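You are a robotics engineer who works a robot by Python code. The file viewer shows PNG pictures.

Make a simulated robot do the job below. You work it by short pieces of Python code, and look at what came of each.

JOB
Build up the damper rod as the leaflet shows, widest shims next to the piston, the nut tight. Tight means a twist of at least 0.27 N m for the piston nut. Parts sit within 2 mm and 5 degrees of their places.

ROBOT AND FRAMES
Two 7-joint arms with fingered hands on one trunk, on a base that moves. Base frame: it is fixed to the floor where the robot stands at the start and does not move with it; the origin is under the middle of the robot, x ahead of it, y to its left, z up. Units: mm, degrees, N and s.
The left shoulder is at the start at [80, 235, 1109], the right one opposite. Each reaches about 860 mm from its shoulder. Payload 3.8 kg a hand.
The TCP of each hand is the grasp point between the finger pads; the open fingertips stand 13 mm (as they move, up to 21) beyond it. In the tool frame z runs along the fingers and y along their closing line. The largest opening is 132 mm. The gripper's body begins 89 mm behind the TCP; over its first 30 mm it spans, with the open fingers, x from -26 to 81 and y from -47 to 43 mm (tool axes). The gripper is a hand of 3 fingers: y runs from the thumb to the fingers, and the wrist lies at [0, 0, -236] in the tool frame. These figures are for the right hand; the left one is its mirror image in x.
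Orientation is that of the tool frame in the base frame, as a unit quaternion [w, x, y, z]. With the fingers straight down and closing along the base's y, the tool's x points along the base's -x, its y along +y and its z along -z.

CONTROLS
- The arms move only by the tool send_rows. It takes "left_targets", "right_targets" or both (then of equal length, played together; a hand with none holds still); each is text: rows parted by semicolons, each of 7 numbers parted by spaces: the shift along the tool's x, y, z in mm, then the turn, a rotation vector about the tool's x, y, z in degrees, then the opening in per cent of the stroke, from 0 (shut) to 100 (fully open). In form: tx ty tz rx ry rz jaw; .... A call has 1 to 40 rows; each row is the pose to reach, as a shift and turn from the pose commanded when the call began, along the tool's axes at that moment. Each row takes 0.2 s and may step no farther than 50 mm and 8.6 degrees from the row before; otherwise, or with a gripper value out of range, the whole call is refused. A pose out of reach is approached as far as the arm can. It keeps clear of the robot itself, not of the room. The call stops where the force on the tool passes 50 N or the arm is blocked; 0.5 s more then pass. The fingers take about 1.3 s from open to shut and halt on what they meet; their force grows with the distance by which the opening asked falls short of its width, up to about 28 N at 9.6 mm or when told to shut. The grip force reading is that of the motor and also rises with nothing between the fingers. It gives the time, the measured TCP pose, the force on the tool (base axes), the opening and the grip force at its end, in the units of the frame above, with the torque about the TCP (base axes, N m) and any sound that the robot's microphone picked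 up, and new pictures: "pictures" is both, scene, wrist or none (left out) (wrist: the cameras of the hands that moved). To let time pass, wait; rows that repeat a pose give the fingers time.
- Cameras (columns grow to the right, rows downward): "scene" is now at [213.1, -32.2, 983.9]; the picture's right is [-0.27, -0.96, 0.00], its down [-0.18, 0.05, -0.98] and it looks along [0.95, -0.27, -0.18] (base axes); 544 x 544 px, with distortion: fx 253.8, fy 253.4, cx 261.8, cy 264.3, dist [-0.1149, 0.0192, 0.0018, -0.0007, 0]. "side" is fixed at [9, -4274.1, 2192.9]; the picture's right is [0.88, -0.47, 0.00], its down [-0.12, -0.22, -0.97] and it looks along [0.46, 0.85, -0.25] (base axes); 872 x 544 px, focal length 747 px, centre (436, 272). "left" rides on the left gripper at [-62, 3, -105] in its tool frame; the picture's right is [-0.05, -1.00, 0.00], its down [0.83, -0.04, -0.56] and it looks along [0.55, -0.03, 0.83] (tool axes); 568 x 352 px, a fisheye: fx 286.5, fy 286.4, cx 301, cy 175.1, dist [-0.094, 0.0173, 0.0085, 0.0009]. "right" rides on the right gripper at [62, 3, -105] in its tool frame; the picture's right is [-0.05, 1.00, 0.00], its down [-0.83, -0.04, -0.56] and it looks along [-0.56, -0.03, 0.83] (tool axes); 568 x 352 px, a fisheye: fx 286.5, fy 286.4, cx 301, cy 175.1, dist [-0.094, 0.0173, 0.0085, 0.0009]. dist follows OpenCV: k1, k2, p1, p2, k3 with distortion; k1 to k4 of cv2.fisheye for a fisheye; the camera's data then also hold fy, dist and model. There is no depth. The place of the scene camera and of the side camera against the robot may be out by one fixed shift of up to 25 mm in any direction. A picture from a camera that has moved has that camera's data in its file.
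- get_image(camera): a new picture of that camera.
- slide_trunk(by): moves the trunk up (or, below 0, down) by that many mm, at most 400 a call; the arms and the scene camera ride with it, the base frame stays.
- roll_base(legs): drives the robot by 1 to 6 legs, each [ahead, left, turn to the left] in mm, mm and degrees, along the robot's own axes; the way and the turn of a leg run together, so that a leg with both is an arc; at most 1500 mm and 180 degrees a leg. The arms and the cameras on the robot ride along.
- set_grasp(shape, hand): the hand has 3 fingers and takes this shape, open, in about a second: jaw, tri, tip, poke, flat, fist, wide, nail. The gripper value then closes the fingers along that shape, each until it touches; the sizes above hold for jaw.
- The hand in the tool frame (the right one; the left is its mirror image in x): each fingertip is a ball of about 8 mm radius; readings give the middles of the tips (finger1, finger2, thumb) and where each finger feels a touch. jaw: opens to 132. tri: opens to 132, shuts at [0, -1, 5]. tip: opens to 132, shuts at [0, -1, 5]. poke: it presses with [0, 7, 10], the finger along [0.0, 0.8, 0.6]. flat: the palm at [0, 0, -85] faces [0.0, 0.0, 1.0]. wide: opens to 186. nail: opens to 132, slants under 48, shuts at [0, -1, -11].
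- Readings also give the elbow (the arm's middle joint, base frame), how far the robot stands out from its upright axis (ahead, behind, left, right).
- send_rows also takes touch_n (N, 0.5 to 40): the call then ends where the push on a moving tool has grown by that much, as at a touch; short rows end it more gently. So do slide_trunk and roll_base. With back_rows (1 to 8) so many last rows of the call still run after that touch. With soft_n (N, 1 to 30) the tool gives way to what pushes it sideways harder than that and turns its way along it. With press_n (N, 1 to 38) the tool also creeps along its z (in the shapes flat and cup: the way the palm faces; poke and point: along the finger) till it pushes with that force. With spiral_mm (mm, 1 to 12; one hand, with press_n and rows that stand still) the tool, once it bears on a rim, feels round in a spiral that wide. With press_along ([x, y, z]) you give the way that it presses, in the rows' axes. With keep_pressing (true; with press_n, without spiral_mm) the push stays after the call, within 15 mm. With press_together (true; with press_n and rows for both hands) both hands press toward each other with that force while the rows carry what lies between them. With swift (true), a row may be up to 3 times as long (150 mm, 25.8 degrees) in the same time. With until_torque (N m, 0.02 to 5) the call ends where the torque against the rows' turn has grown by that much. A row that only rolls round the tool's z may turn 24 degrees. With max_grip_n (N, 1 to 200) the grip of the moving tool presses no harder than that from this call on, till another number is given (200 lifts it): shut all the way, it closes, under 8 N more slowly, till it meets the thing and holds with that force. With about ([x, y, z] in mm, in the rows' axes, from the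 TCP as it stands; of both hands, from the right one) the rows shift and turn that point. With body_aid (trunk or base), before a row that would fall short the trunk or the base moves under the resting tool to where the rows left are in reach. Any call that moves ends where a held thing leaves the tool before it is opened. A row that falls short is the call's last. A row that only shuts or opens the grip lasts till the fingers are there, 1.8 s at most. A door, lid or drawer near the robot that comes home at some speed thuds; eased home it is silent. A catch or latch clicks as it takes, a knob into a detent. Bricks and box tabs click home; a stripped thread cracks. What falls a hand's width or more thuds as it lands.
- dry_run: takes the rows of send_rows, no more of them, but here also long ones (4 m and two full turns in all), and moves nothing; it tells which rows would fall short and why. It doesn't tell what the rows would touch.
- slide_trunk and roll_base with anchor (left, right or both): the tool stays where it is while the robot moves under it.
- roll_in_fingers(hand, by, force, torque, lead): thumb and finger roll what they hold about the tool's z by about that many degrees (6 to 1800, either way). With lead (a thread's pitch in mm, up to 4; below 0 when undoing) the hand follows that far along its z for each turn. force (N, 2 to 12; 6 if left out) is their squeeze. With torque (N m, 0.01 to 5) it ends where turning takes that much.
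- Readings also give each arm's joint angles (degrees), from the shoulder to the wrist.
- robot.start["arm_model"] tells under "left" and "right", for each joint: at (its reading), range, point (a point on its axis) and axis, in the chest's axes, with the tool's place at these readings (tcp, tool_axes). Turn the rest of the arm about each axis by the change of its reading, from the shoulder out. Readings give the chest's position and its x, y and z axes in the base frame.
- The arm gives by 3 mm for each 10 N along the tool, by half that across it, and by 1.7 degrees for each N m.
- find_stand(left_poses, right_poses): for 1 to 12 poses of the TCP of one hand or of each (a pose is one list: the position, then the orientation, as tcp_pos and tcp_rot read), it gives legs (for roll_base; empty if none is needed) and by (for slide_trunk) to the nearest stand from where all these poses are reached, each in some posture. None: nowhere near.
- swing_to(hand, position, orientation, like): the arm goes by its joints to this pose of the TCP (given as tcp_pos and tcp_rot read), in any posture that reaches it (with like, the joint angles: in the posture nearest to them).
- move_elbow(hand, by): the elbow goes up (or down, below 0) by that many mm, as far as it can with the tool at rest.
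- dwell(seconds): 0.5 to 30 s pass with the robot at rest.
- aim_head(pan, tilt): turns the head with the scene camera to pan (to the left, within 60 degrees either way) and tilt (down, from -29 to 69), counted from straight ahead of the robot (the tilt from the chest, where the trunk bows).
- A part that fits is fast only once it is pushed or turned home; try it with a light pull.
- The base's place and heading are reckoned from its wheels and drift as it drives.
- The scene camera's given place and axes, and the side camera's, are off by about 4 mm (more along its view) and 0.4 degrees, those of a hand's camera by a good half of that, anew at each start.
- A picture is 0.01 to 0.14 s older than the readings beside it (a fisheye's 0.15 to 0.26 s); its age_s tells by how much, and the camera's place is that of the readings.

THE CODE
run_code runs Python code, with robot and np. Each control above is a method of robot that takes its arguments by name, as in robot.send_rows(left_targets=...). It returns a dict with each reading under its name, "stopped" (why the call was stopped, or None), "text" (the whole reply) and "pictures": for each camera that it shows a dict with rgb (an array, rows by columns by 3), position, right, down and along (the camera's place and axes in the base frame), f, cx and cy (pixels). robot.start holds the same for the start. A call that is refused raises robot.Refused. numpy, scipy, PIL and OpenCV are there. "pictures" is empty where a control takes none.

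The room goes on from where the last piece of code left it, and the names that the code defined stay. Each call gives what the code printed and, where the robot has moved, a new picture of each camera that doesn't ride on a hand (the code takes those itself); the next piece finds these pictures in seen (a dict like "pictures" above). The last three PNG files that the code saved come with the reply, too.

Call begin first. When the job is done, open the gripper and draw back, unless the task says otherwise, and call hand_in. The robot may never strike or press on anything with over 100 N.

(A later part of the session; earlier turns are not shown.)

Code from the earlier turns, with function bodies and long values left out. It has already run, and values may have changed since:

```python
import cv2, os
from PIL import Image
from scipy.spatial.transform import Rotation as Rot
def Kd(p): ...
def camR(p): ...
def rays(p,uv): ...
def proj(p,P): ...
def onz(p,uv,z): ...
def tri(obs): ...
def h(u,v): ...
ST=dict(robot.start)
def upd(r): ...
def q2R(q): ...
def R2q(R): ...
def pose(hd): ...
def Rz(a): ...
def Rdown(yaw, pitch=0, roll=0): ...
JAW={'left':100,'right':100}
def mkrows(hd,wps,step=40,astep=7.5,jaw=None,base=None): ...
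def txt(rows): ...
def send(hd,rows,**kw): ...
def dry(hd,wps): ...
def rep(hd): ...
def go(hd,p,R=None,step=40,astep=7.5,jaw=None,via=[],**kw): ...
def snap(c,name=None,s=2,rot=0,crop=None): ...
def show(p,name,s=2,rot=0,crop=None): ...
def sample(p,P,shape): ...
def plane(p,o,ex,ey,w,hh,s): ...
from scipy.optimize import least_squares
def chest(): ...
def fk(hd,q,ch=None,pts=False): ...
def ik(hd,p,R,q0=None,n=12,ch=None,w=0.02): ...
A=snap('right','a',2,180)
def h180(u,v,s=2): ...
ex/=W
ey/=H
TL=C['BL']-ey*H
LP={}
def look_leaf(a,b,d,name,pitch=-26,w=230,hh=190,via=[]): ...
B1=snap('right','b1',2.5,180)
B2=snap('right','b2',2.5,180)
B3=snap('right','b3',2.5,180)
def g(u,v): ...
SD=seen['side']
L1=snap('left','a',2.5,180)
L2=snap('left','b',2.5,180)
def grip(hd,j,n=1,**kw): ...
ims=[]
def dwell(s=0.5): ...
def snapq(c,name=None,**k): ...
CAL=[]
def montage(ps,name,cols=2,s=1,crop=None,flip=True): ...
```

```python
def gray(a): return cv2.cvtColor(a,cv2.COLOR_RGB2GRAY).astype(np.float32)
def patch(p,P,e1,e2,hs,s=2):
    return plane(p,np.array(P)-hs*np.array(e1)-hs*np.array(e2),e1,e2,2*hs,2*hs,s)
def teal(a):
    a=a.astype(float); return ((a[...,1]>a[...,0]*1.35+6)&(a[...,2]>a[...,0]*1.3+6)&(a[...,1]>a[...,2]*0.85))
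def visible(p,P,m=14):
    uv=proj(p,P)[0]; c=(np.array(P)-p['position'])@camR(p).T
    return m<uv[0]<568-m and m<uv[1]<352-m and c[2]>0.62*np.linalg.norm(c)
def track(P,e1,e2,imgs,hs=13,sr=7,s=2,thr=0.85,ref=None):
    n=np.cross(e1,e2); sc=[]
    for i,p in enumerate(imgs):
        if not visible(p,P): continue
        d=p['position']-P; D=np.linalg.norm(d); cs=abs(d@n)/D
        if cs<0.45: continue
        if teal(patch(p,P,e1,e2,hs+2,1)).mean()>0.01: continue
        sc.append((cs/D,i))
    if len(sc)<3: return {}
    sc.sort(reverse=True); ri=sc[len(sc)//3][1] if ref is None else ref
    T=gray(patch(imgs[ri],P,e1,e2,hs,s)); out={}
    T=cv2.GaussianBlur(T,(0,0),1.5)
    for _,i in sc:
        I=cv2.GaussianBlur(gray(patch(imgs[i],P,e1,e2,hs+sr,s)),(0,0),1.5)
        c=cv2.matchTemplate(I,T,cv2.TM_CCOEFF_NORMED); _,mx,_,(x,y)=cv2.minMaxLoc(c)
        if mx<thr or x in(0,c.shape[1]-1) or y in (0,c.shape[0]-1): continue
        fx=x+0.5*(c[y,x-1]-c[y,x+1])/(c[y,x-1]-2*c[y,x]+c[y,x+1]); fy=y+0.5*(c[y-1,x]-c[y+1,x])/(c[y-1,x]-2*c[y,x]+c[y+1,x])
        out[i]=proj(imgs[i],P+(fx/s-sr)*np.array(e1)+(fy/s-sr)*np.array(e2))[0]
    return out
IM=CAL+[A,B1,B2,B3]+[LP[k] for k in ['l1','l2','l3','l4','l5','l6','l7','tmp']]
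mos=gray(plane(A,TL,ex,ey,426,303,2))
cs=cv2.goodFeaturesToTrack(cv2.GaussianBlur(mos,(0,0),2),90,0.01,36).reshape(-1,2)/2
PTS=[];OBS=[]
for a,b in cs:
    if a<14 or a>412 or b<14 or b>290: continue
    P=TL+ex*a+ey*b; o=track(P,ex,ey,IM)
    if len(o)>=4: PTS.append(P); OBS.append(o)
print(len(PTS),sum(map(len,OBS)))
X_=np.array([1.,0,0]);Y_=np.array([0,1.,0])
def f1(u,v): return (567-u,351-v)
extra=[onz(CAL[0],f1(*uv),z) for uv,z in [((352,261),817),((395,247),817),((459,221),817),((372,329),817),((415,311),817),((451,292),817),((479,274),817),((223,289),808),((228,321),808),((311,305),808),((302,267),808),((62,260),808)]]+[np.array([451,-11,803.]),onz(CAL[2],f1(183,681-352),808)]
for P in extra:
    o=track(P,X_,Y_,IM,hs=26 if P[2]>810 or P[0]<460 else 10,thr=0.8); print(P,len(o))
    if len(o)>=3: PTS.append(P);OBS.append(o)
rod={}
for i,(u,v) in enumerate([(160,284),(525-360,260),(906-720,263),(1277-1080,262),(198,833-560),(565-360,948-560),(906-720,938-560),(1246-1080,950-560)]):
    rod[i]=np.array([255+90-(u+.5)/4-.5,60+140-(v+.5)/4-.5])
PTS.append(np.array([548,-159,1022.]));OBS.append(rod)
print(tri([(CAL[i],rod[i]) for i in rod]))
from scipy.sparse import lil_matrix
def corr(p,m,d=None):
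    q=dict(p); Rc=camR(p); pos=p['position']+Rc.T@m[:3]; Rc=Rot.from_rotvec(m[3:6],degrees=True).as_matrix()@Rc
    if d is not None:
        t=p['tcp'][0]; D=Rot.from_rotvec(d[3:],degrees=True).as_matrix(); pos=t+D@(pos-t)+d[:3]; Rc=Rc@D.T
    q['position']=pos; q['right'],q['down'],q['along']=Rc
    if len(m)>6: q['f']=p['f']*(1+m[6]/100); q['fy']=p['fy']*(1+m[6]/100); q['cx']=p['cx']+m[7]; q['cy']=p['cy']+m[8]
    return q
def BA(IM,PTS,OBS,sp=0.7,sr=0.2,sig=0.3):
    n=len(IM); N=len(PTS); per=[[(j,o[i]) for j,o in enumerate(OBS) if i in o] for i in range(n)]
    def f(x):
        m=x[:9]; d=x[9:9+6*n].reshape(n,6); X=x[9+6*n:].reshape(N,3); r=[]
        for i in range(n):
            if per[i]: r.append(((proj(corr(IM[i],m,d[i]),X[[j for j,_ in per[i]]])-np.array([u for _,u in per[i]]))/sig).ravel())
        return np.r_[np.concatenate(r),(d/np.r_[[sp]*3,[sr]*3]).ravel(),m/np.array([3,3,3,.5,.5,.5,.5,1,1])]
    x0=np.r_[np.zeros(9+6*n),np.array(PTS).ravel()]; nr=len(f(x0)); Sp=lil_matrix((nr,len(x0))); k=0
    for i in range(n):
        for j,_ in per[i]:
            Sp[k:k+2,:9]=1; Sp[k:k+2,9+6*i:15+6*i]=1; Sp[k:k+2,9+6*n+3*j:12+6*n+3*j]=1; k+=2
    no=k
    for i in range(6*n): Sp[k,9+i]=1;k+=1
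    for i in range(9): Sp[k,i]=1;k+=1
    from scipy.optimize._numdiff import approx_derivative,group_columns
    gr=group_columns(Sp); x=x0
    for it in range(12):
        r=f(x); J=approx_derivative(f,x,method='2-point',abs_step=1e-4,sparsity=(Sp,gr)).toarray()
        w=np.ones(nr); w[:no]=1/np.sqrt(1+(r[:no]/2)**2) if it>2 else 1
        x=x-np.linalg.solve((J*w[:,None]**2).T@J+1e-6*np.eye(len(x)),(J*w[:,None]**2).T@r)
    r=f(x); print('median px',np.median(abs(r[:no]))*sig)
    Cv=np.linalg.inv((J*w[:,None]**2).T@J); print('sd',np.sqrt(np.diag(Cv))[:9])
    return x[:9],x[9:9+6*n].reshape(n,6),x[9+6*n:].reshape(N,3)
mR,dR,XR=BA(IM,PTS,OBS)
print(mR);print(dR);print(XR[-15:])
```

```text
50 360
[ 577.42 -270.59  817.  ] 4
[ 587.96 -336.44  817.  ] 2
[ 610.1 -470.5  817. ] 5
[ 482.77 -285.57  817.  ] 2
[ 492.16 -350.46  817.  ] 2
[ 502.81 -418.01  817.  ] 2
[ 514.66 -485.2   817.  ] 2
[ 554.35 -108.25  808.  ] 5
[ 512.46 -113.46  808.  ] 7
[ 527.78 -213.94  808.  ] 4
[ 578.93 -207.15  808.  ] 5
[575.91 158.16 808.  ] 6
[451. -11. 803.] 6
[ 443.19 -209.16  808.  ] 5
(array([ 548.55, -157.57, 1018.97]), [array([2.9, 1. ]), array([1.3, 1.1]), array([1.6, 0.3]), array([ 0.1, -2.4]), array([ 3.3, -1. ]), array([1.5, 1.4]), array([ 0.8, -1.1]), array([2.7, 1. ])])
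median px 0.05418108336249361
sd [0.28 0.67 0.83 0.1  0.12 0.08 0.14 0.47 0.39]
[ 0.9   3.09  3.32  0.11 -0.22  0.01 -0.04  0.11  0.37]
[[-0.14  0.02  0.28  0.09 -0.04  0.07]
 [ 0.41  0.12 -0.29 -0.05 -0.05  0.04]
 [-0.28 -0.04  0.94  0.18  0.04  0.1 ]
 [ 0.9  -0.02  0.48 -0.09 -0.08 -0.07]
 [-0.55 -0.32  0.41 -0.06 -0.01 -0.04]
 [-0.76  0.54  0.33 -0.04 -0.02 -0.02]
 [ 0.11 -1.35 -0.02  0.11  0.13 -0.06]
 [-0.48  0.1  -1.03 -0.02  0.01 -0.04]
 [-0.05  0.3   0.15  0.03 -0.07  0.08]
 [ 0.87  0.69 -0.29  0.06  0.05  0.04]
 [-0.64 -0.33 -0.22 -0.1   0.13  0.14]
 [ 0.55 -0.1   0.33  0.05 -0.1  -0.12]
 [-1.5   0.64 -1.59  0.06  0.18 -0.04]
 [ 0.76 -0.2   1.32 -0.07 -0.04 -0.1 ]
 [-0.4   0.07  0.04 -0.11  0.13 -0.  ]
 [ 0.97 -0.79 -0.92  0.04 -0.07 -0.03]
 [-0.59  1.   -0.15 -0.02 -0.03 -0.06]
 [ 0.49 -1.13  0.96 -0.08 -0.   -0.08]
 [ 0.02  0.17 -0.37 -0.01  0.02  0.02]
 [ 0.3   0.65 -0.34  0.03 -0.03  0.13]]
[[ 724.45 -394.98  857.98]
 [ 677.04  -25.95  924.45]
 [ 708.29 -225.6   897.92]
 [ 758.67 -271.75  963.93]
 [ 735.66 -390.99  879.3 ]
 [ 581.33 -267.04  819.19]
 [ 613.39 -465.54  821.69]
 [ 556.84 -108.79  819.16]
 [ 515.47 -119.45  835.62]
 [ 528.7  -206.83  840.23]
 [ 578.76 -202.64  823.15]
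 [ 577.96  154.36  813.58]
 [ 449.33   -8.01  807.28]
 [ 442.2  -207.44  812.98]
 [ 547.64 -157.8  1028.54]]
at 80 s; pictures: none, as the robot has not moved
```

```python
for p in CAL[:4]:
    t,Rt=p['tcp']; print(Rt.T@(p['position']-t),(camR(p)@Rt).ravel().round(3))
CMD={hd:pose(hd) for hd in('left','right')}
def resync(hd): CMD[hd]=pose(hd)
def send(hd,rows,**kw):
    r=upd(robot.send_rows(**{hd+'_targets':txt(rows)},**kw)); JAW[hd]=rows[-1][6]
    p0,Rr=CMD[hd]; l=np.array(rows[-1]); new=(p0+Rr@l[:3],Rr@Rot.from_rotvec(l[3:6],degrees=True).as_matrix())
    CMD[hd]=new
    if r['stopped']:
        print('STOPPED:',r['stopped']); resync(hd)
    elif any(k in kw for k in('press_n','soft_n','about')): resync(hd)
    elif np.linalg.norm(pose(hd)[0]-new[0])>4: print('OFF',pose(hd)[0]-new[0]); resync(hd)
    for line in r['text'].split('\n'):
        if any(w in line.lower() for w in('sound','heard','short','thud','click','crack')): print('>>',line)
    return r
def go(hd,p,R=None,step=40,astep=7.5,jaw=None,via=[],**kw):
    rows=mkrows(hd,list(via)+[(p,R)],step,astep,jaw,base=CMD[hd])
    while len(rows)>40:
        assert via
        go(hd,via[0][0],via[0][1],step,astep,jaw,**kw); via=via[1:]
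        rows=mkrows(hd,list(via)+[(p,R)],step,astep,jaw,base=CMD[hd])
    return send(hd,rows,**kw)
def rel(hd,d,**kw): return go(hd,CMD[hd][0]+np.array(d,float),**kw)
def dev(hd):
    p,R=pose(hd); return np.r_[p-CMD[hd][0],Rot.from_matrix(R@CMD[hd][1].T).as_rotvec(degrees=True)]
def tips(hd):
    p,R=pose(hd); return p+np.array(ST[hd+'_fingertips'])@R.T
go('right',[548,-158+42,1052],Rdown(0),jaw=50); print(dev('right'))
for d in [(1,0,0),(-1,0,0),(0,1,0),(0,-1,0),(0,0,-1),(0,0,1)]:
    rel('right',d); print(d,dev('right'))
print(tips('right'))
r=rel('right',[0,0,-24],step=2,touch_n=2); print(r['text'])
print(tips('right'))
T1=snapq('right','a',s=2,rot=180); print(ST['right_force'],tips('right'))
```

```text
[  62.59    1.81 -103.72] [-0.05  1.    0.   -0.83 -0.04 -0.56 -0.56 -0.03  0.83]
[  62.75    4.47 -104.88] [-0.06  1.   -0.   -0.83 -0.05 -0.56 -0.56 -0.03  0.83]
[  64.06    2.37 -104.69] [-0.05  1.   -0.   -0.83 -0.04 -0.56 -0.55 -0.03  0.83]
[  62.44    4.45 -106.67] [-0.05  1.    0.   -0.83 -0.04 -0.56 -0.55 -0.03  0.83]
[ 0.5  -1.7  -0.3   0.    0.11 -0.23]
(1, 0, 0) [-0.8  -1.5   0.    0.11  0.11 -0.23]
(-1, 0, 0) [-0.3  -0.9  -1.1   0.11  0.11 -0.23]
(0, 1, 0) [-0.5  -0.9   0.9   0.11  0.11 -0.23]
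(0, -1, 0) [-0.9  -0.5   0.8   0.11  0.11 -0.23]
(0, 0, -1) [ 0.2  -0.7   0.2   0.11  0.11 -0.23]
(0, 0, 1) [-0.6  -0.7  -0.8   0.11  0.11 -0.23]
[[ 535.95  -75.94 1046.3 ]
 [ 559.45  -76.64 1046.56]
 [ 547.02 -159.19 1047.42]]
STOPPED: stopped in row 9 (right hand): the force on the tool changed by as much as was asked; the commanded pose now lies on the row's line, as far along as the tool got
time: 86.4
left_tcp_pos: [419.9, 132.4, 1020.5]
left_tcp_rot: [0.001, 0.966, -0.26, 0.002]
left_force: [0.0, 0.9, -0.4]
left_ft_torque: [-0.04, 0.01, 0.0]
left_grip_width: 132.0
left_finger_force: 0.1
left_shape: jaw
left_fingertips: [[-12.3, 74.1, 5.2], [12.0, 73.8, 6.1], [-0.3, -75.4, 4.2]]
left_joint angles: [116.4, 65.9, -70.5, 115.3, -71.3, 93.9, 136.7]
left_elbow: [323.6, 413.1, 1228.3]
right_tcp_pos: [547.0, -116.6, 1039.4]
right_tcp_rot: [-0.001, 0.002, 1.0, 0.0]
right_force: [0.8, -0.2, 0.8]
right_ft_torque: [0.01, 0.02, 0.03]
right_grip_width: 65.5
right_finger_force: 0.2
right_shape: jaw
right_fingertips: [[11.6, 40.7, 5.0], [-11.9, 40.1, 4.7], [0.2, -42.5, 3.7]]
right_touch: [-, -, [0.1, -41.8, 12.6]]
right_joint angles: [119.6, 52.2, -75.3, 81.1, -75.3, 98.0, 146.8]
right_elbow: [359.5, -346.8, 1225.6]
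right joints allow a turn about the tool's z of: [30.0, -320.0]
trunk travel left (down, up): [-421.0, 61.0]
robot x, y, heading: [0.6, -2.5, 0.1]
stands out: [598.0, 280.0, 476.0, 413.0]
chest position: [24.8, 0.5, 1124.8]
chest axes: [[0.9353, 0.0, -0.354], [0.0, 1.0, 0.0], [0.354, 0.0, 0.9353]]
head pan, tilt: [-15.7, 10.6]
stopped in row 9 (right hand): the force on the tool changed by as much as was asked; the commanded pose now lies on the row's line, as far along as the tool got
[[ 535.55  -75.85 1034.42]
 [ 559.05  -76.55 1034.68]
 [ 546.62 -159.1  1035.7 ]]
[0.4, 0.5, 0.3] [[ 535.55  -75.95 1034.42]
 [ 559.05  -76.65 1034.68]
 [ 546.62 -159.2  1035.7 ]]
at 87 s; pictures: scene, side, a.png
```

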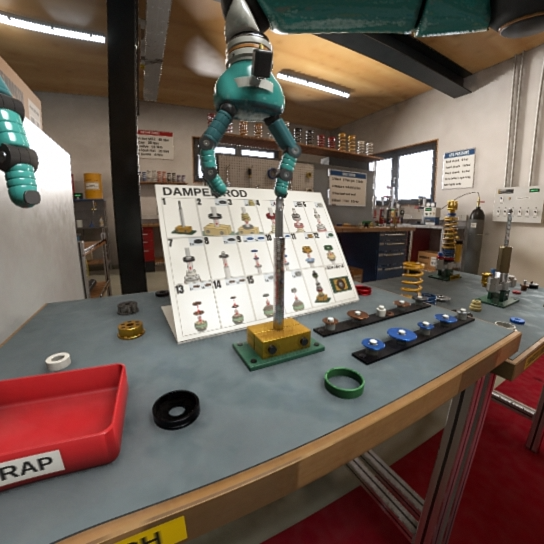

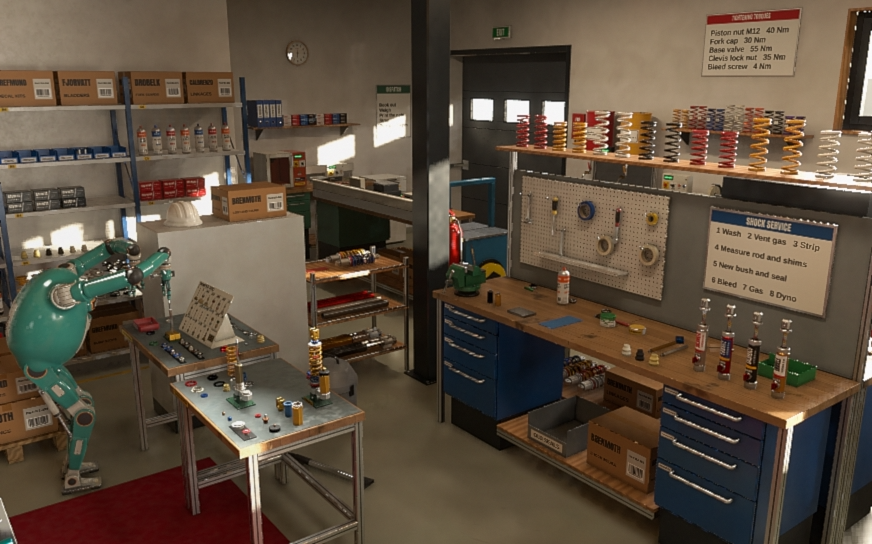

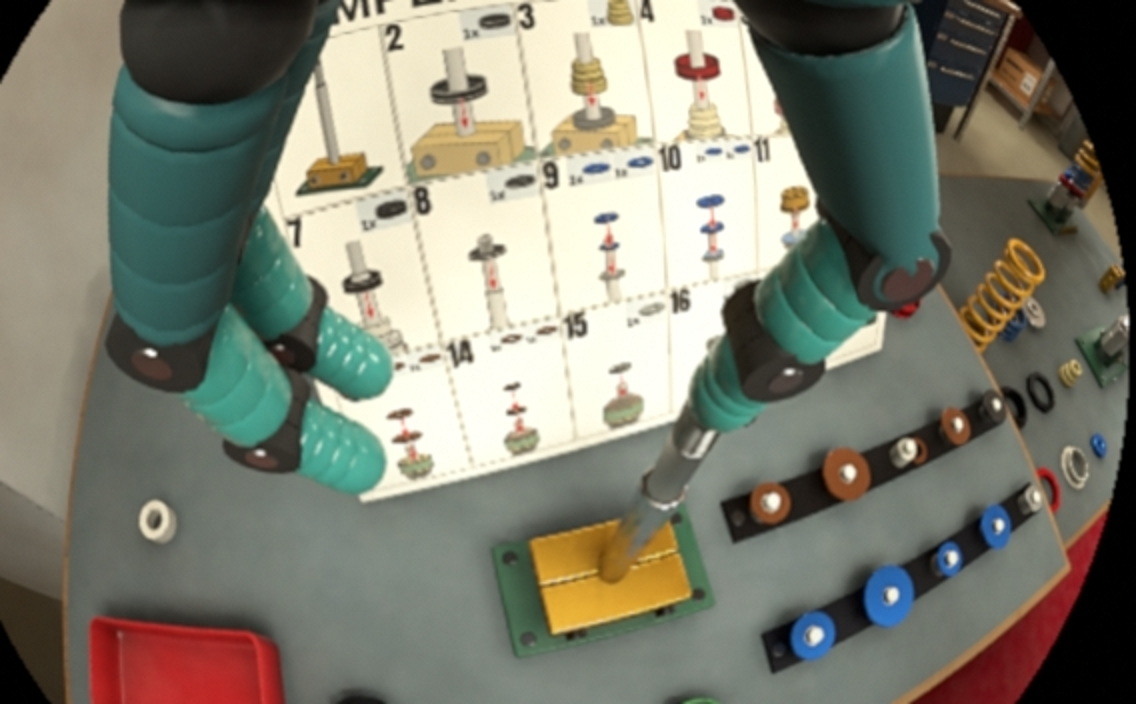

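```python
rel('right',[0,0,25],step=10)
def meanR(Rs): return Rot.from_matrix(np.array(Rs)).mean().as_matrix()
NOM={}
NOM['right']=(np.array([62,3,-105.]),meanR([p['tcp'][1].T@camR(p).T for p in IM]))
print(np.mean([p['tcp'][1].T@(p['position']-p['tcp'][0]) for p in IM],0))
MNT={'right':mR.copy()}
def fuse(p,hd='right'):
    # average of the TCP reading and the camera's given place
    if 'fused' in p: return p
    t,Rt=p['tcp']; tn,Rn=NOM[hd]
    Rt2=camR(p).T@Rn.T; Rm=meanR([Rt,Rt2]); tm=(t+p['position']-Rm@tn)/2
    q=dict(p); q['tcp']=(tm,Rm); q['position']=tm+Rm@tn; q['right'],q['down'],q['along']=(Rm@Rn).T; q['fused']=1
    return q
IMf=[fuse(p) for p in IM]
keep=[j for j in range(len(PTS)) if not (abs(PTS[j][2]-808)<.1 and 500<PTS[j][0]<580 and PTS[j][1]<-100)]
mR,dR,XR=BA(IMf,[PTS[j] for j in keep],[OBS[j] for j in keep],sp=0.5,sr=0.12,sig=0.25)
print(mR,dR.std(0));print(XR[-7:])
v=rays(SD,[(88,168),(92,150),(85,180),(97,247),(97,470),(5,160),(98,490),(62,490)]); t=-SD['position'][1]/v[:,1]
print(SD['position']+v*t[:,None])
def fs(Ps,hd='right'): return robot.find_stand(**{hd+'_poses':[list(map(float,P))+R2q(R) for P,R in Ps]})['text']
rodP=[([548,-158,1060],Rdown(30)),([548,-158,940],Rdown(30))]
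print(fs(rodP+[([929,-350,820],Rdown(40)),([953,-437,830],Rdown(30)),([755,-473,812],Rdown(20)),([876,-446,812],Rdown(20))]))
print(fs([([929,-350,820],Rdown(40)),([953,-437,830],Rdown(30,-15))]))
print(fs([([898,39,812],Rdown(0))]),fs([([898,39,812],Rdown(150))],'left'))
```

```text
[  62.34    2.81 -104.98]
median px 0.04994057855176948
sd [0.2  0.51 0.62 0.08 0.1  0.05 0.11 0.4  0.32]
[ 1.06  2.6   3.81  0.08 -0.2   0.04  0.03  0.22  0.31] [0.57 0.51 0.47 0.06 0.06 0.06]
[[ 736.   -390.86  878.49]
 [ 581.37 -266.75  819.02]
 [ 613.41 -465.54  820.91]
 [ 578.31  154.9   811.9 ]
 [ 449.5    -7.3   805.59]
 [ 442.48 -206.84  811.66]
 [ 547.87 -157.43 1027.58]]
[[ 260.51    0.   1761.32]
 [ 288.95    0.   1852.5 ]
 [ 239.9     0.   1700.39]
 [ 260.34    0.   1342.74]
 [ 129.23    0.     65.55]
 [-107.48    0.   1820.03]
 [ 121.73    0.    -58.45]
 [ -57.31    0.     -8.46]]
legs: [[300.0, -225.0, 0.0], [0.0, 0.0, 30.0]]
by: 0.0
legs: [[300.0, -150.0, 0.0], [0.0, 0.0, 15.0]]
by: 0.0
legs: [[225.0, -75.0, 0.0], [0.0, 0.0, 60.0]]
by: 0.0 legs: [[300.0, -150.0, 0.0], [0.0, 0.0, -15.0]]
by: 0.0
at 88 s; pictures: scene, side
```

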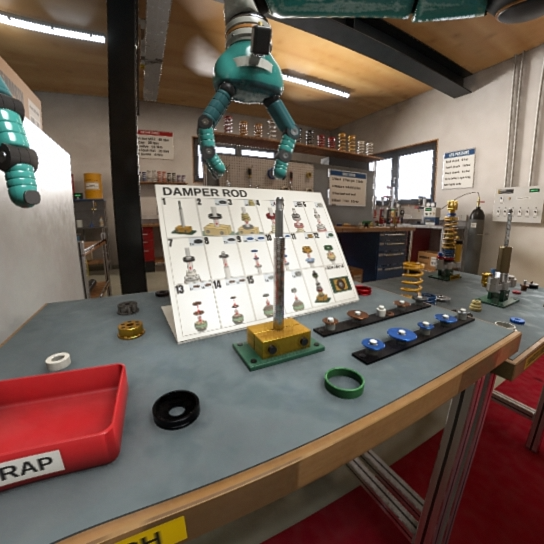

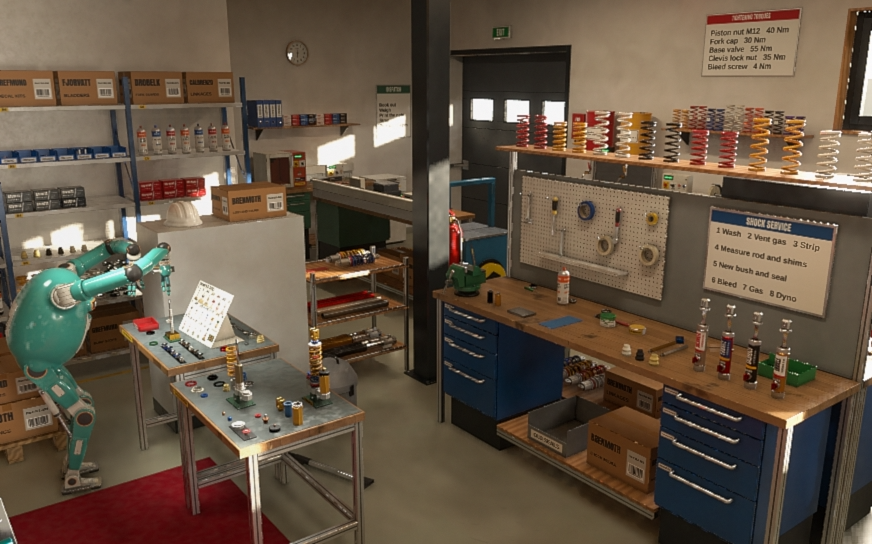

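```python
MNT['right']=mR.copy(); 
def cam(p,hd='right'): return corr(fuse(p,hd),MNT[hd])
SD=seen['side']
im=plane(SD,[-450,0,1400],[1,0,0],[0,0,-1],1100,1420,0.8).copy()
for x in range(-400,700,100):
    cv2.line(im,(int((x+450)*.8),0),(int((x+450)*.8),im.shape[0]),(255,255,0),1); cv2.putText(im,str(x),(int((x+450)*.8)+2,15),0,.5,(255,255,255),1)
for z in range(0,1400,200):
    cv2.line(im,(0,int((1400-z)*.8)),(im.shape[1],int((1400-z)*.8)),(0,255,255),1); cv2.putText(im,str(z),(2,int((1400-z)*.8)-3),0,.5,(255,255,255),1)
Image.fromarray(im).save('a.png')
show(CAL[2],'b',2.5,180)
print(SD['position'],ST['chest position'])
```

```text
[    9.  -4274.1  2192.9] [24.7, 0.5, 1124.8]
at 88 s; pictures: a.png, b.png
```

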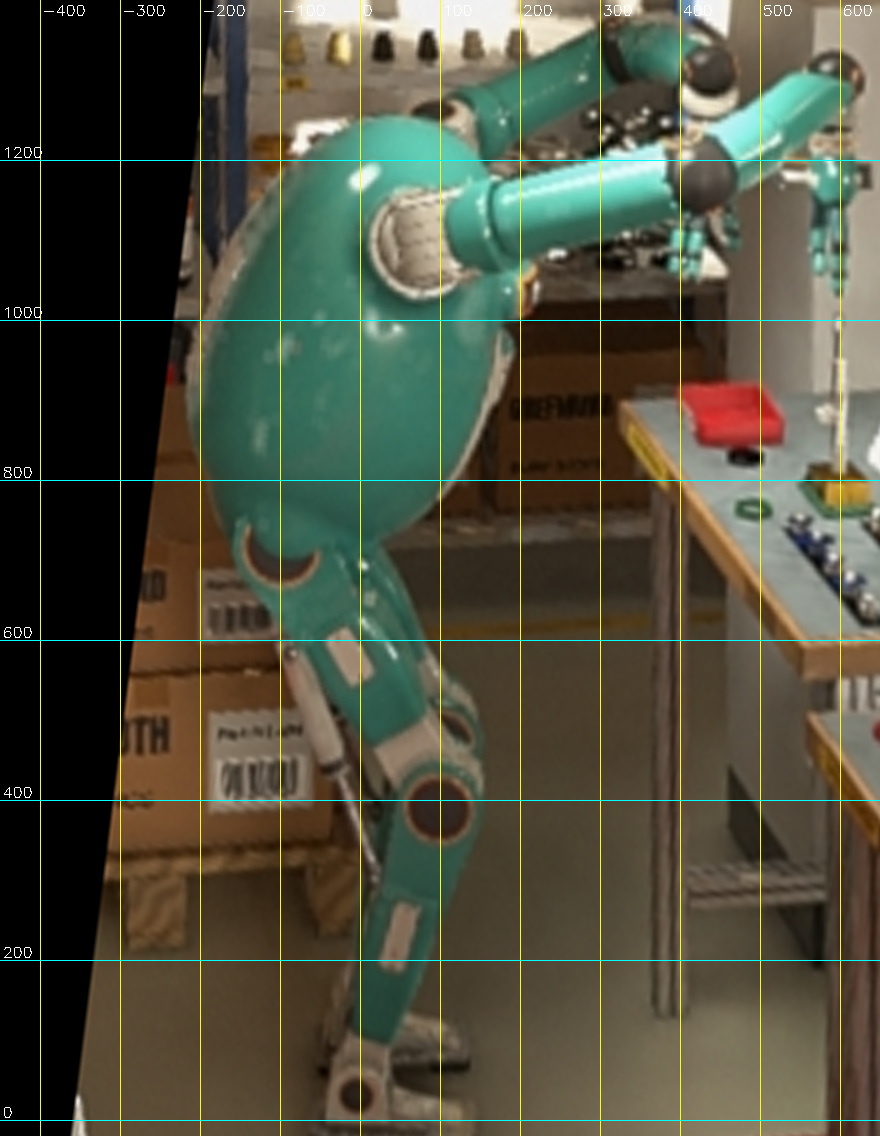

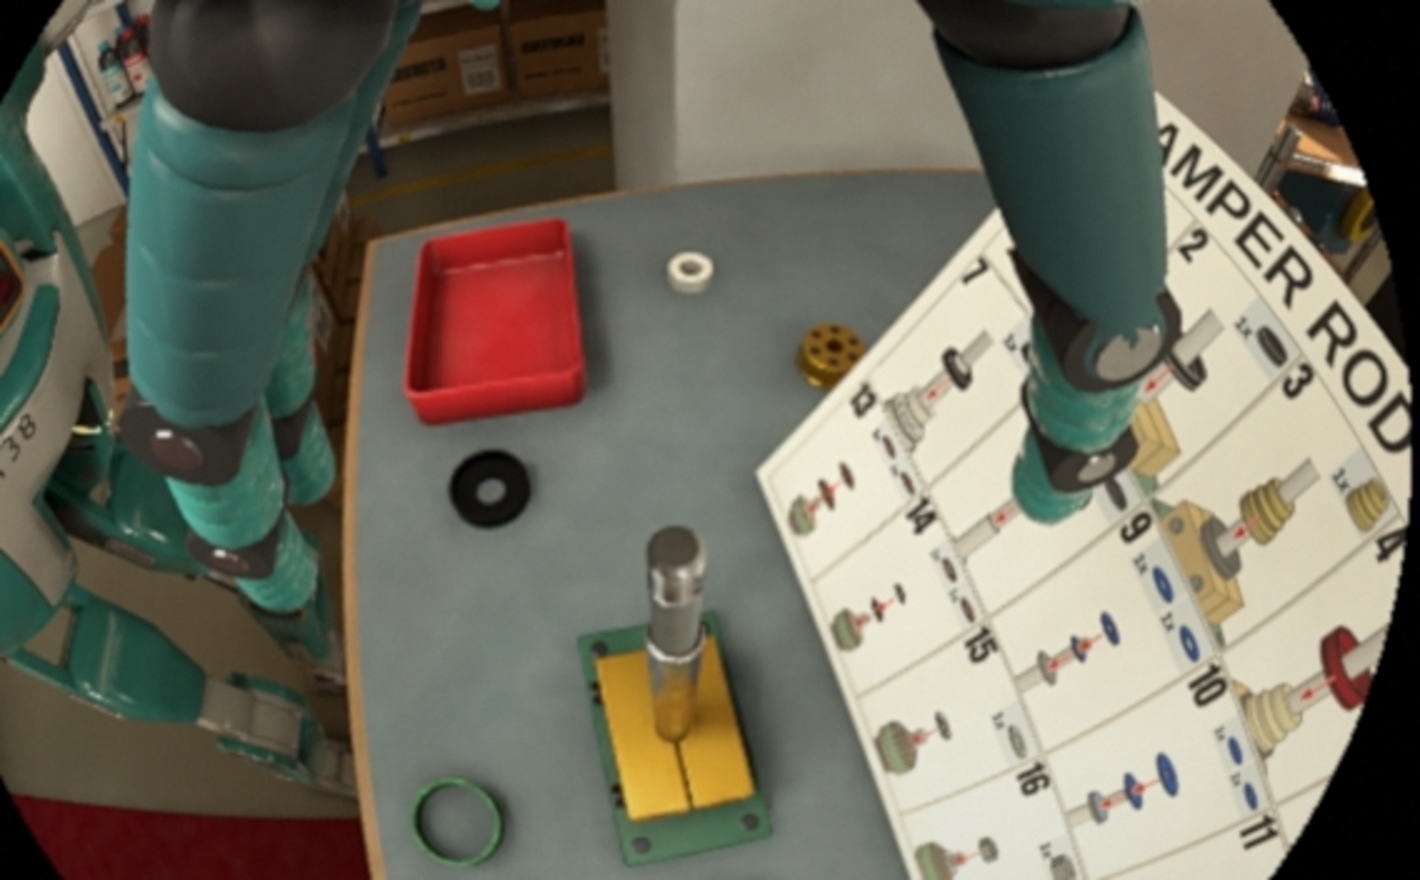

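```python
print(dry('left',[([290,300,1000],Rdown(120))]))
go('left',[290,300,1000],Rdown(120)); rep('left'); print(ST['left_elbow'])
print(dry('right',[([450,-60,1070],Rdown(45)),([450,-8,860],Rdown(80))]))
```

```text
every row is in reach
left fingertips at the last pose, as now bent (base frame): [[220.0, 273.0, 995.0], [232.0, 252.0, 995.0], [354.0, 337.0, 996.0]]
left t 89.6 pos [288.  299.1 998.5] z [-0. -0. -1.] yaw 120.0 F [0.0, 0.5, -0.3] T [0.0, 0.01, 0.01] w 132.0 gf 0.1 q [102.8, 111.1, -62.3, 144.1, -64.2, 87.6, 88.6]
[109.3, 540.0, 1232.3]
every row is in reach
right fingertips at the last pose, as now bent (base frame): [[409.0, -14.0, 854.0], [413.0, 10.0, 854.0], [493.0, -16.0, 855.0]]
at 90 s; pictures: scene, side
```

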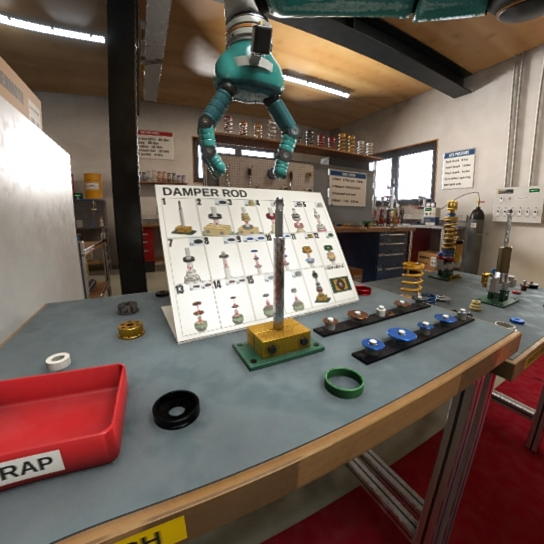

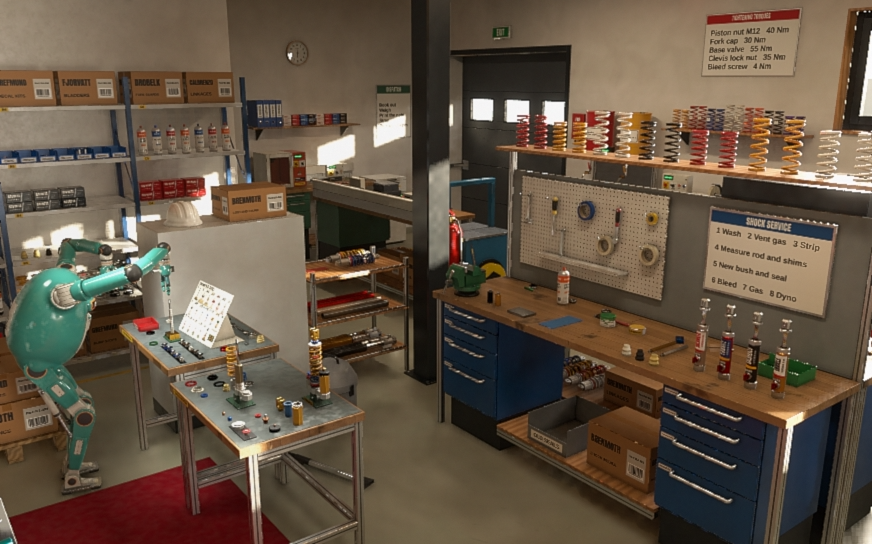

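```python
def top(p,c,z,hs=40,s=8):
    # view from above: up = +x, left = +y
    return plane(p,[c[0]+hs,c[1]+hs,z],[0,-1,0],[-1,0,0],2*hs,2*hs,s).copy()
def t2w(c,u,v,hs=40,s=8): return np.array([c[0]+hs-v/s,c[1]+hs-u/s])
def circ3(c,r,z,n=72,R=None):
    a=np.linspace(0,2*np.pi,n,endpoint=False); return np.c_[c[0]+r*np.cos(a),c[1]+r*np.sin(a),np.full(n,z)]
def overlay(p,items,center,hs=70,s=6,flip=True):
    uv=proj(p,center)[0]; x0,y0=int(uv[0]-hs),int(uv[1]-hs)
    M=np.array([[s,0,-s*x0],[0,s,-s*y0]],float)
    im=cv2.warpAffine(p['rgb'],M,(2*hs*s,2*hs*s),flags=cv2.INTER_CUBIC)
    for P,col in items:
        for q in (proj(p,P)-[x0,y0])*s: cv2.circle(im,(int(round(q[0])),int(round(q[1]))),1,col,-1)
    return np.ascontiguousarray(im[::-1,::-1]) if flip else im
def fitcirc(p,c,r,z,w=2.5,pol=0,feat=None,ang=None,fixr=False,it=3):
    # radial edge search in the plane z; pol=+1: brighter outward
    c=np.array(c[:2],float)
    for k in range(it):
        a=np.radians(np.arange(0,360,4.)) if ang is None else np.radians(np.array(ang,float))
        rr=np.arange(r-w,r+w+1e-6,0.1)
        P=np.stack([c[0]+np.outer(np.cos(a),rr),c[1]+np.outer(np.sin(a),rr),np.full((len(a),len(rr)),z)],-1)
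        v=sample(p,P.reshape(-1,3),P.shape[:2]).astype(np.float32)
        ok=teal(v).mean(1)<0.05
        v=cv2.GaussianBlur(v,(0,0),sigmaX=3,sigmaY=0.5)
        if feat is None and pol==0: gq=np.linalg.norm(np.gradient(v,axis=1),axis=2)
        else: gq=(pol or 1)*np.gradient(feat(v) if feat else v.mean(2),axis=1)
        i=gq.argmax(1); st=gq.max(1); ok&=(i>0)&(i<len(rr)-1)&(st>0.25*np.median(st))
        E=P[np.arange(len(a)),i][ok][:,:2]
        f=(lambda x:np.linalg.norm(E-x[:2],axis=1)-(r if fixr else x[2]))
        s=least_squares(f,np.r_[c,r],loss='cauchy',f_scale=0.2); c=s.x[:2]; r=r if fixr else s.x[2]; w=max(1.2,w*0.7)
    return c,r,int(ok.sum()),float(np.median(abs(s.fun)))
def save(ims,name):
    hh=max(i.shape[0] for i in ims); Image.fromarray(np.hstack([np.pad(i,((0,hh-i.shape[0]),(0,0),(0,0))) for i in ims])).save(name+'.png')
go('right',[450,-8,900],Rdown(99),jaw=55,via=[([450,-40,1070],Rdown(60))])
c1=cam(snapq('right'))
go('right',[450,-8,845],step=20); c2=cam(snapq('right','a',s=2,rot=180)); rep('right'); print(dev('right'))
save([overlay(c,[],[450,-8,806]) for c in (c1,c2)],'b')
```

```text
right t 95.2 pos [452.1  -6.2 842.2] z [ 0.01  0.01 -1.  ] yaw 99.2 F [-0.9, -0.3, 0.3] T [0.01, -0.05, 0.0] w 72.4 gf 0.0 q [102.0, 38.3, -78.0, 100.0, -94.3, 83.9, 74.6]
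[ 2.1   1.8  -2.8   0.27 -0.39  0.17]
at 95 s; pictures: scene, side, a.png, b.png
```

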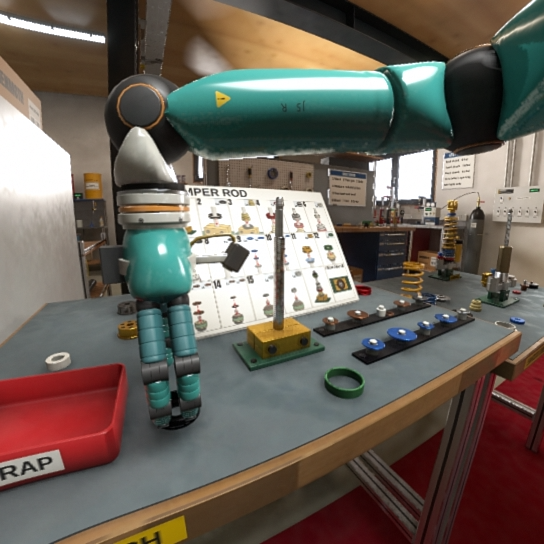

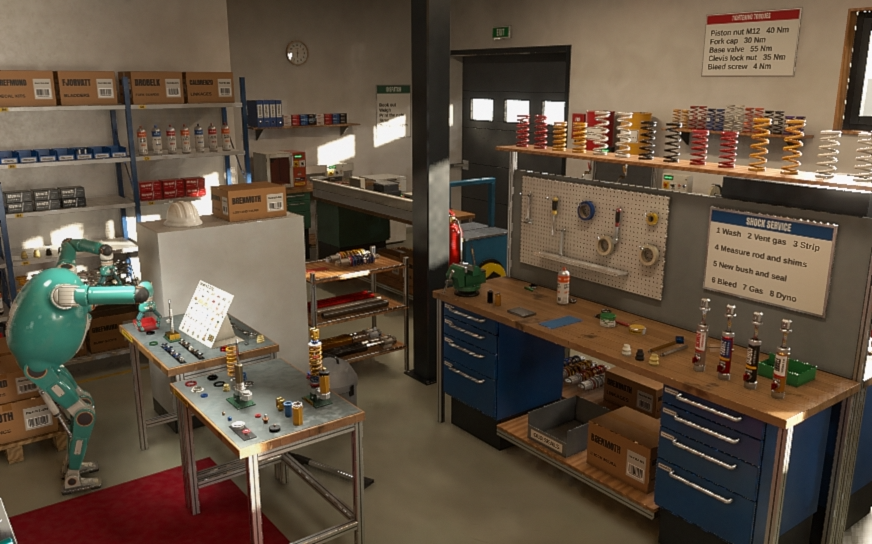

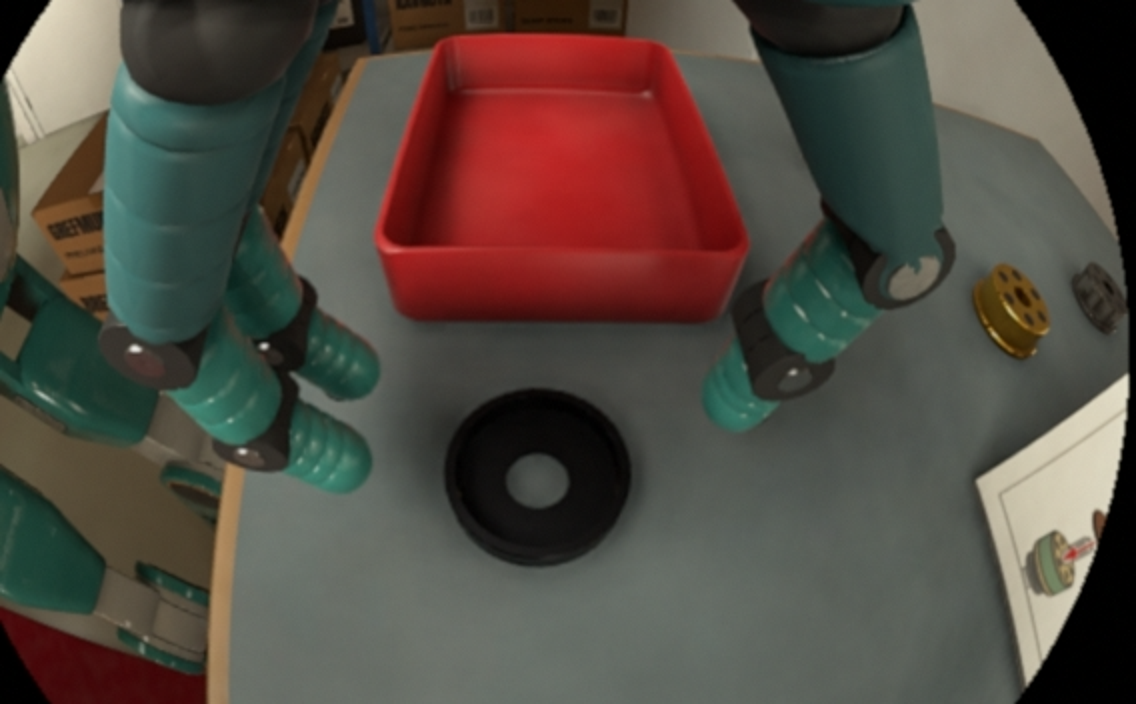

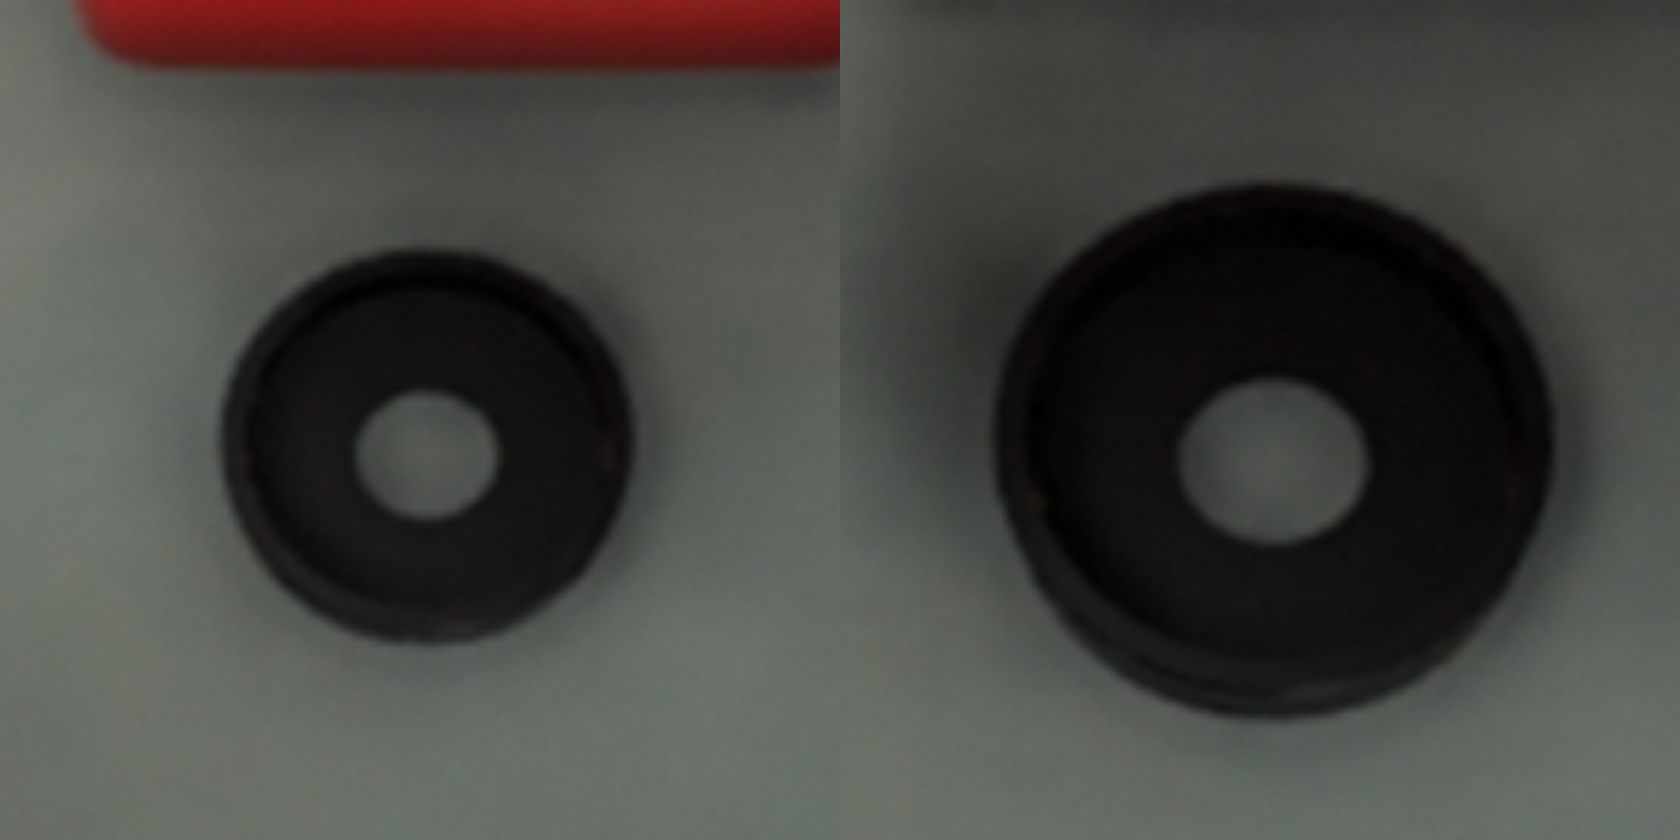

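```python
NS={'left':0,'right':0}
def resync(hd): CMD[hd]=pose(hd); NS[hd]=1
def blend(hd):
    NS[hd]=min(NS[hd]+1,6); k=1/NS[hd]; d=dev(hd)
    CMD[hd]=(CMD[hd][0]+k*d[:3],Rot.from_rotvec(k*d[3:],degrees=True).as_matrix()@CMD[hd][1])
def send(hd,rows,**kw):
    r=upd(robot.send_rows(**{hd+'_targets':txt(rows)},**kw)); JAW[hd]=rows[-1][6]
    p0,Rr=CMD[hd]; l=np.array(rows[-1]); new=(p0+Rr@l[:3],Rr@Rot.from_rotvec(l[3:6],degrees=True).as_matrix())
    CMD[hd]=new
    if r['stopped']:
        print('STOPPED:',r['stopped'][:150]); resync(hd)
    elif any(k in kw for k in('press_n','soft_n','about')): resync(hd)
    elif np.linalg.norm(pose(hd)[0]-new[0])>4.5: print('OFF',pose(hd)[0]-new[0]); resync(hd)
    elif np.linalg.norm(l[:6])>0.2 and np.linalg.norm(ST[hd+'_force'])<2.5:
        if np.linalg.norm(l[:3])>60 or np.linalg.norm(l[3:6])>20: NS[hd]=min(NS[hd],1)
        blend(hd)
    for line in r['text'].split('\n'):
        if any(w in line.lower() for w in('sound','heard','short','thud','click','crack','left the')): print('>>',line)
    ST[hd+'_touch']=r.get(hd+'_touch')
    return r
def rep(hd):
    p,R=pose(hd)
    print(hd,'t',ST['time'],'pos',p,'cmd',CMD[hd][0],'z',R[:,2].round(3),'yaw %.1f'%np.degrees(np.arctan2(-R[0,1],R[1,1])),'F',ST[hd+'_force'],'T',ST[hd+'_ft_torque'],'w',ST[hd+'_grip_width'],'gf',ST[hd+'_finger_force'],'touch',ST.get(hd+'_touch'),'tips',ST[hd+'_fingertips'],'q',np.round(ST[hd+'_joint angles']))
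resync('right')
for c in (c1,c2): print(fitcirc(c,[450,-8],8.5,802,pol=-1), fitcirc(c,[450,-8],24,810,pol=1,ang=np.arange(20,180,4),w=4),fitcirc(c,[450,-8],24,800,pol=1,ang=np.arange(200,360,4),w=4))
cc=fitcirc(c2,[450,-8],8.5,802,pol=-1)[0]
go('right',[cc[0],cc[1],826],Rdown(99),step=10); rep('right')
rel('right',[0,0,-18],step=1.5,touch_n=2); rep('right')
```

```text
(array([451.78, -11.42]), np.float64(8.196701966576063), 90, 0.13347174173720777) (array([451.77, -11.53]), np.float64(23.898163068924557), 40, 0.04960004596913237) (array([451.68, -11.22]), np.float64(23.948370767347356), 40, 0.0867811347187093)
(array([451.96, -10.51]), np.float64(8.074772502219803), 90, 0.12584030480903818) (array([451.84, -10.54]), np.float64(24.01152356334509), 40, 0.04138030348137711) (array([451.89, -10.2 ]), np.float64(24.158434133485883), 40, 0.06333185273364528)
right t 95.9 pos [450.9 -12.7 826.7] cmd [451.43 -11.6  826.35] z [-0. -0. -1.] yaw 98.9 F [-0.8, 0.3, 0.0] T [0.0, 0.02, -0.04] w 72.4 gf 0.0 touch None tips [[11.9, 44.0, 4.6], [-12.0, 44.1, 5.2], [0.0, -45.0, 3.9]] q [101.  38. -79.  99. -95.  83.  74.]
STOPPED: stopped in row 11 (right hand): the force on the tool changed by as much as was asked; the commanded pose now lies on the row's line, as far along as 
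right t 98.6 pos [451.3 -12.  814.3] cmd [451.3 -12.  814.3] z [-0.   -0.01 -1.  ] yaw 99.1 F [-0.2, -0.2, 0.1] T [-0.01, 0.02, -0.02] w 72.3 gf 0.1 touch None tips [[11.9, 44.0, 4.6], [-12.0, 44.1, 5.2], [0.0, -45.0, 3.9]] q [100.  37. -80.  98. -96.  82.  74.]
at 99 s; pictures: scene, side
```

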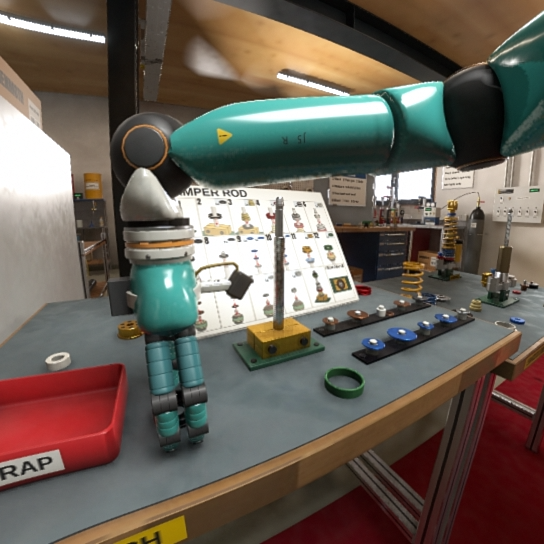

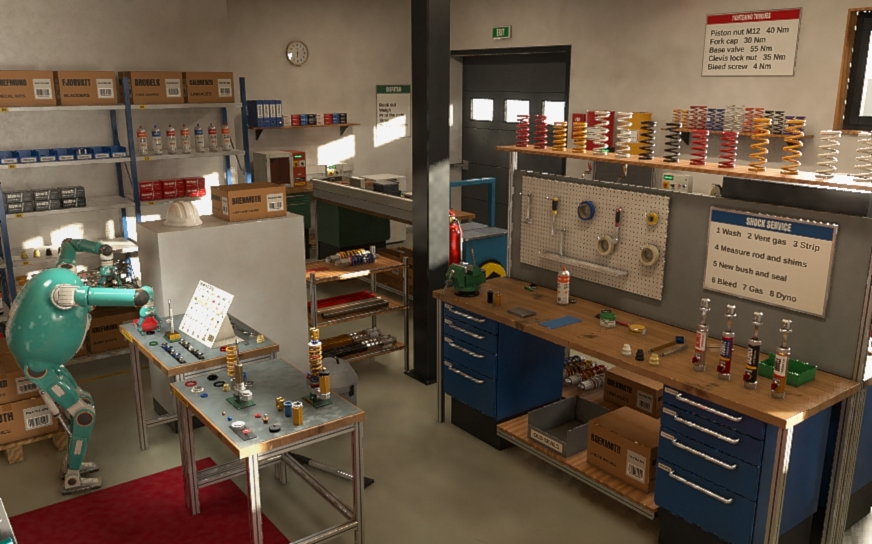

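```python
r=grip('right',0,max_grip_n=8); rep('right')
r=grip('right',0,n=3); rep('right')
g0=cam(snap('right'))
rel('right',[0,0,30],step=8); rep('right')
g1=cam(snapq('right'))
save([overlay(c,[],c['tcp'][0],hs=90,s=4) for c in (g0,g1)],'b')
```

```text
right t 99.7 pos [451.3 -12.1 814.6] cmd [451.3 -12.  814.3] z [-0.   -0.01 -1.  ] yaw 99.1 F [-0.7, 0.1, 0.2] T [-0.03, 0.04, 0.0] w 46.8 gf 0.0 touch [[9.6, 31.8, 15.2], [-12.2, 32.3, 14.9], None] tips [[12.1, 32.3, 4.9], [-11.8, 32.1, 5.3], [-0.4, -32.6, 4.8]] q [100.  37. -80.  99. -96.  82.  74.]
right t 100.7 pos [451.5 -12.1 814.7] cmd [451.3 -12.  814.3] z [-0. -0. -1.] yaw 99.1 F [-0.7, 0.1, 1.2] T [0.01, 0.0, -0.02] w 40.6 gf 7.5 touch [[9.5, 23.6, 4.7], [-10.1, 25.0, 6.9], [-1.3, -23.4, 5.0]] tips [[11.5, 28.9, 6.1], [-12.0, 29.6, 5.2], [0.2, -28.3, 4.0]] q [100.  38. -80.  99. -96.  82.  74.]
right t 101.8 pos [452.2 -12.6 845.3] cmd [451.75 -12.3  844.8 ] z [-0. -0. -1.] yaw 99.1 F [0.1, 0.3, 0.1] T [0.0, 0.02, 0.03] w 40.3 gf 7.7 touch [[9.9, 24.1, 4.9], [-8.9, 24.0, 5.3], [-1.3, -22.8, 4.2]] tips [[11.5, 28.9, 6.1], [-11.6, 30.0, 5.7], [-0.4, -28.1, 3.6]] q [102.  39. -78. 100. -94.  85.  74.]
at 102 s; pictures: scene, side, b.png
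```

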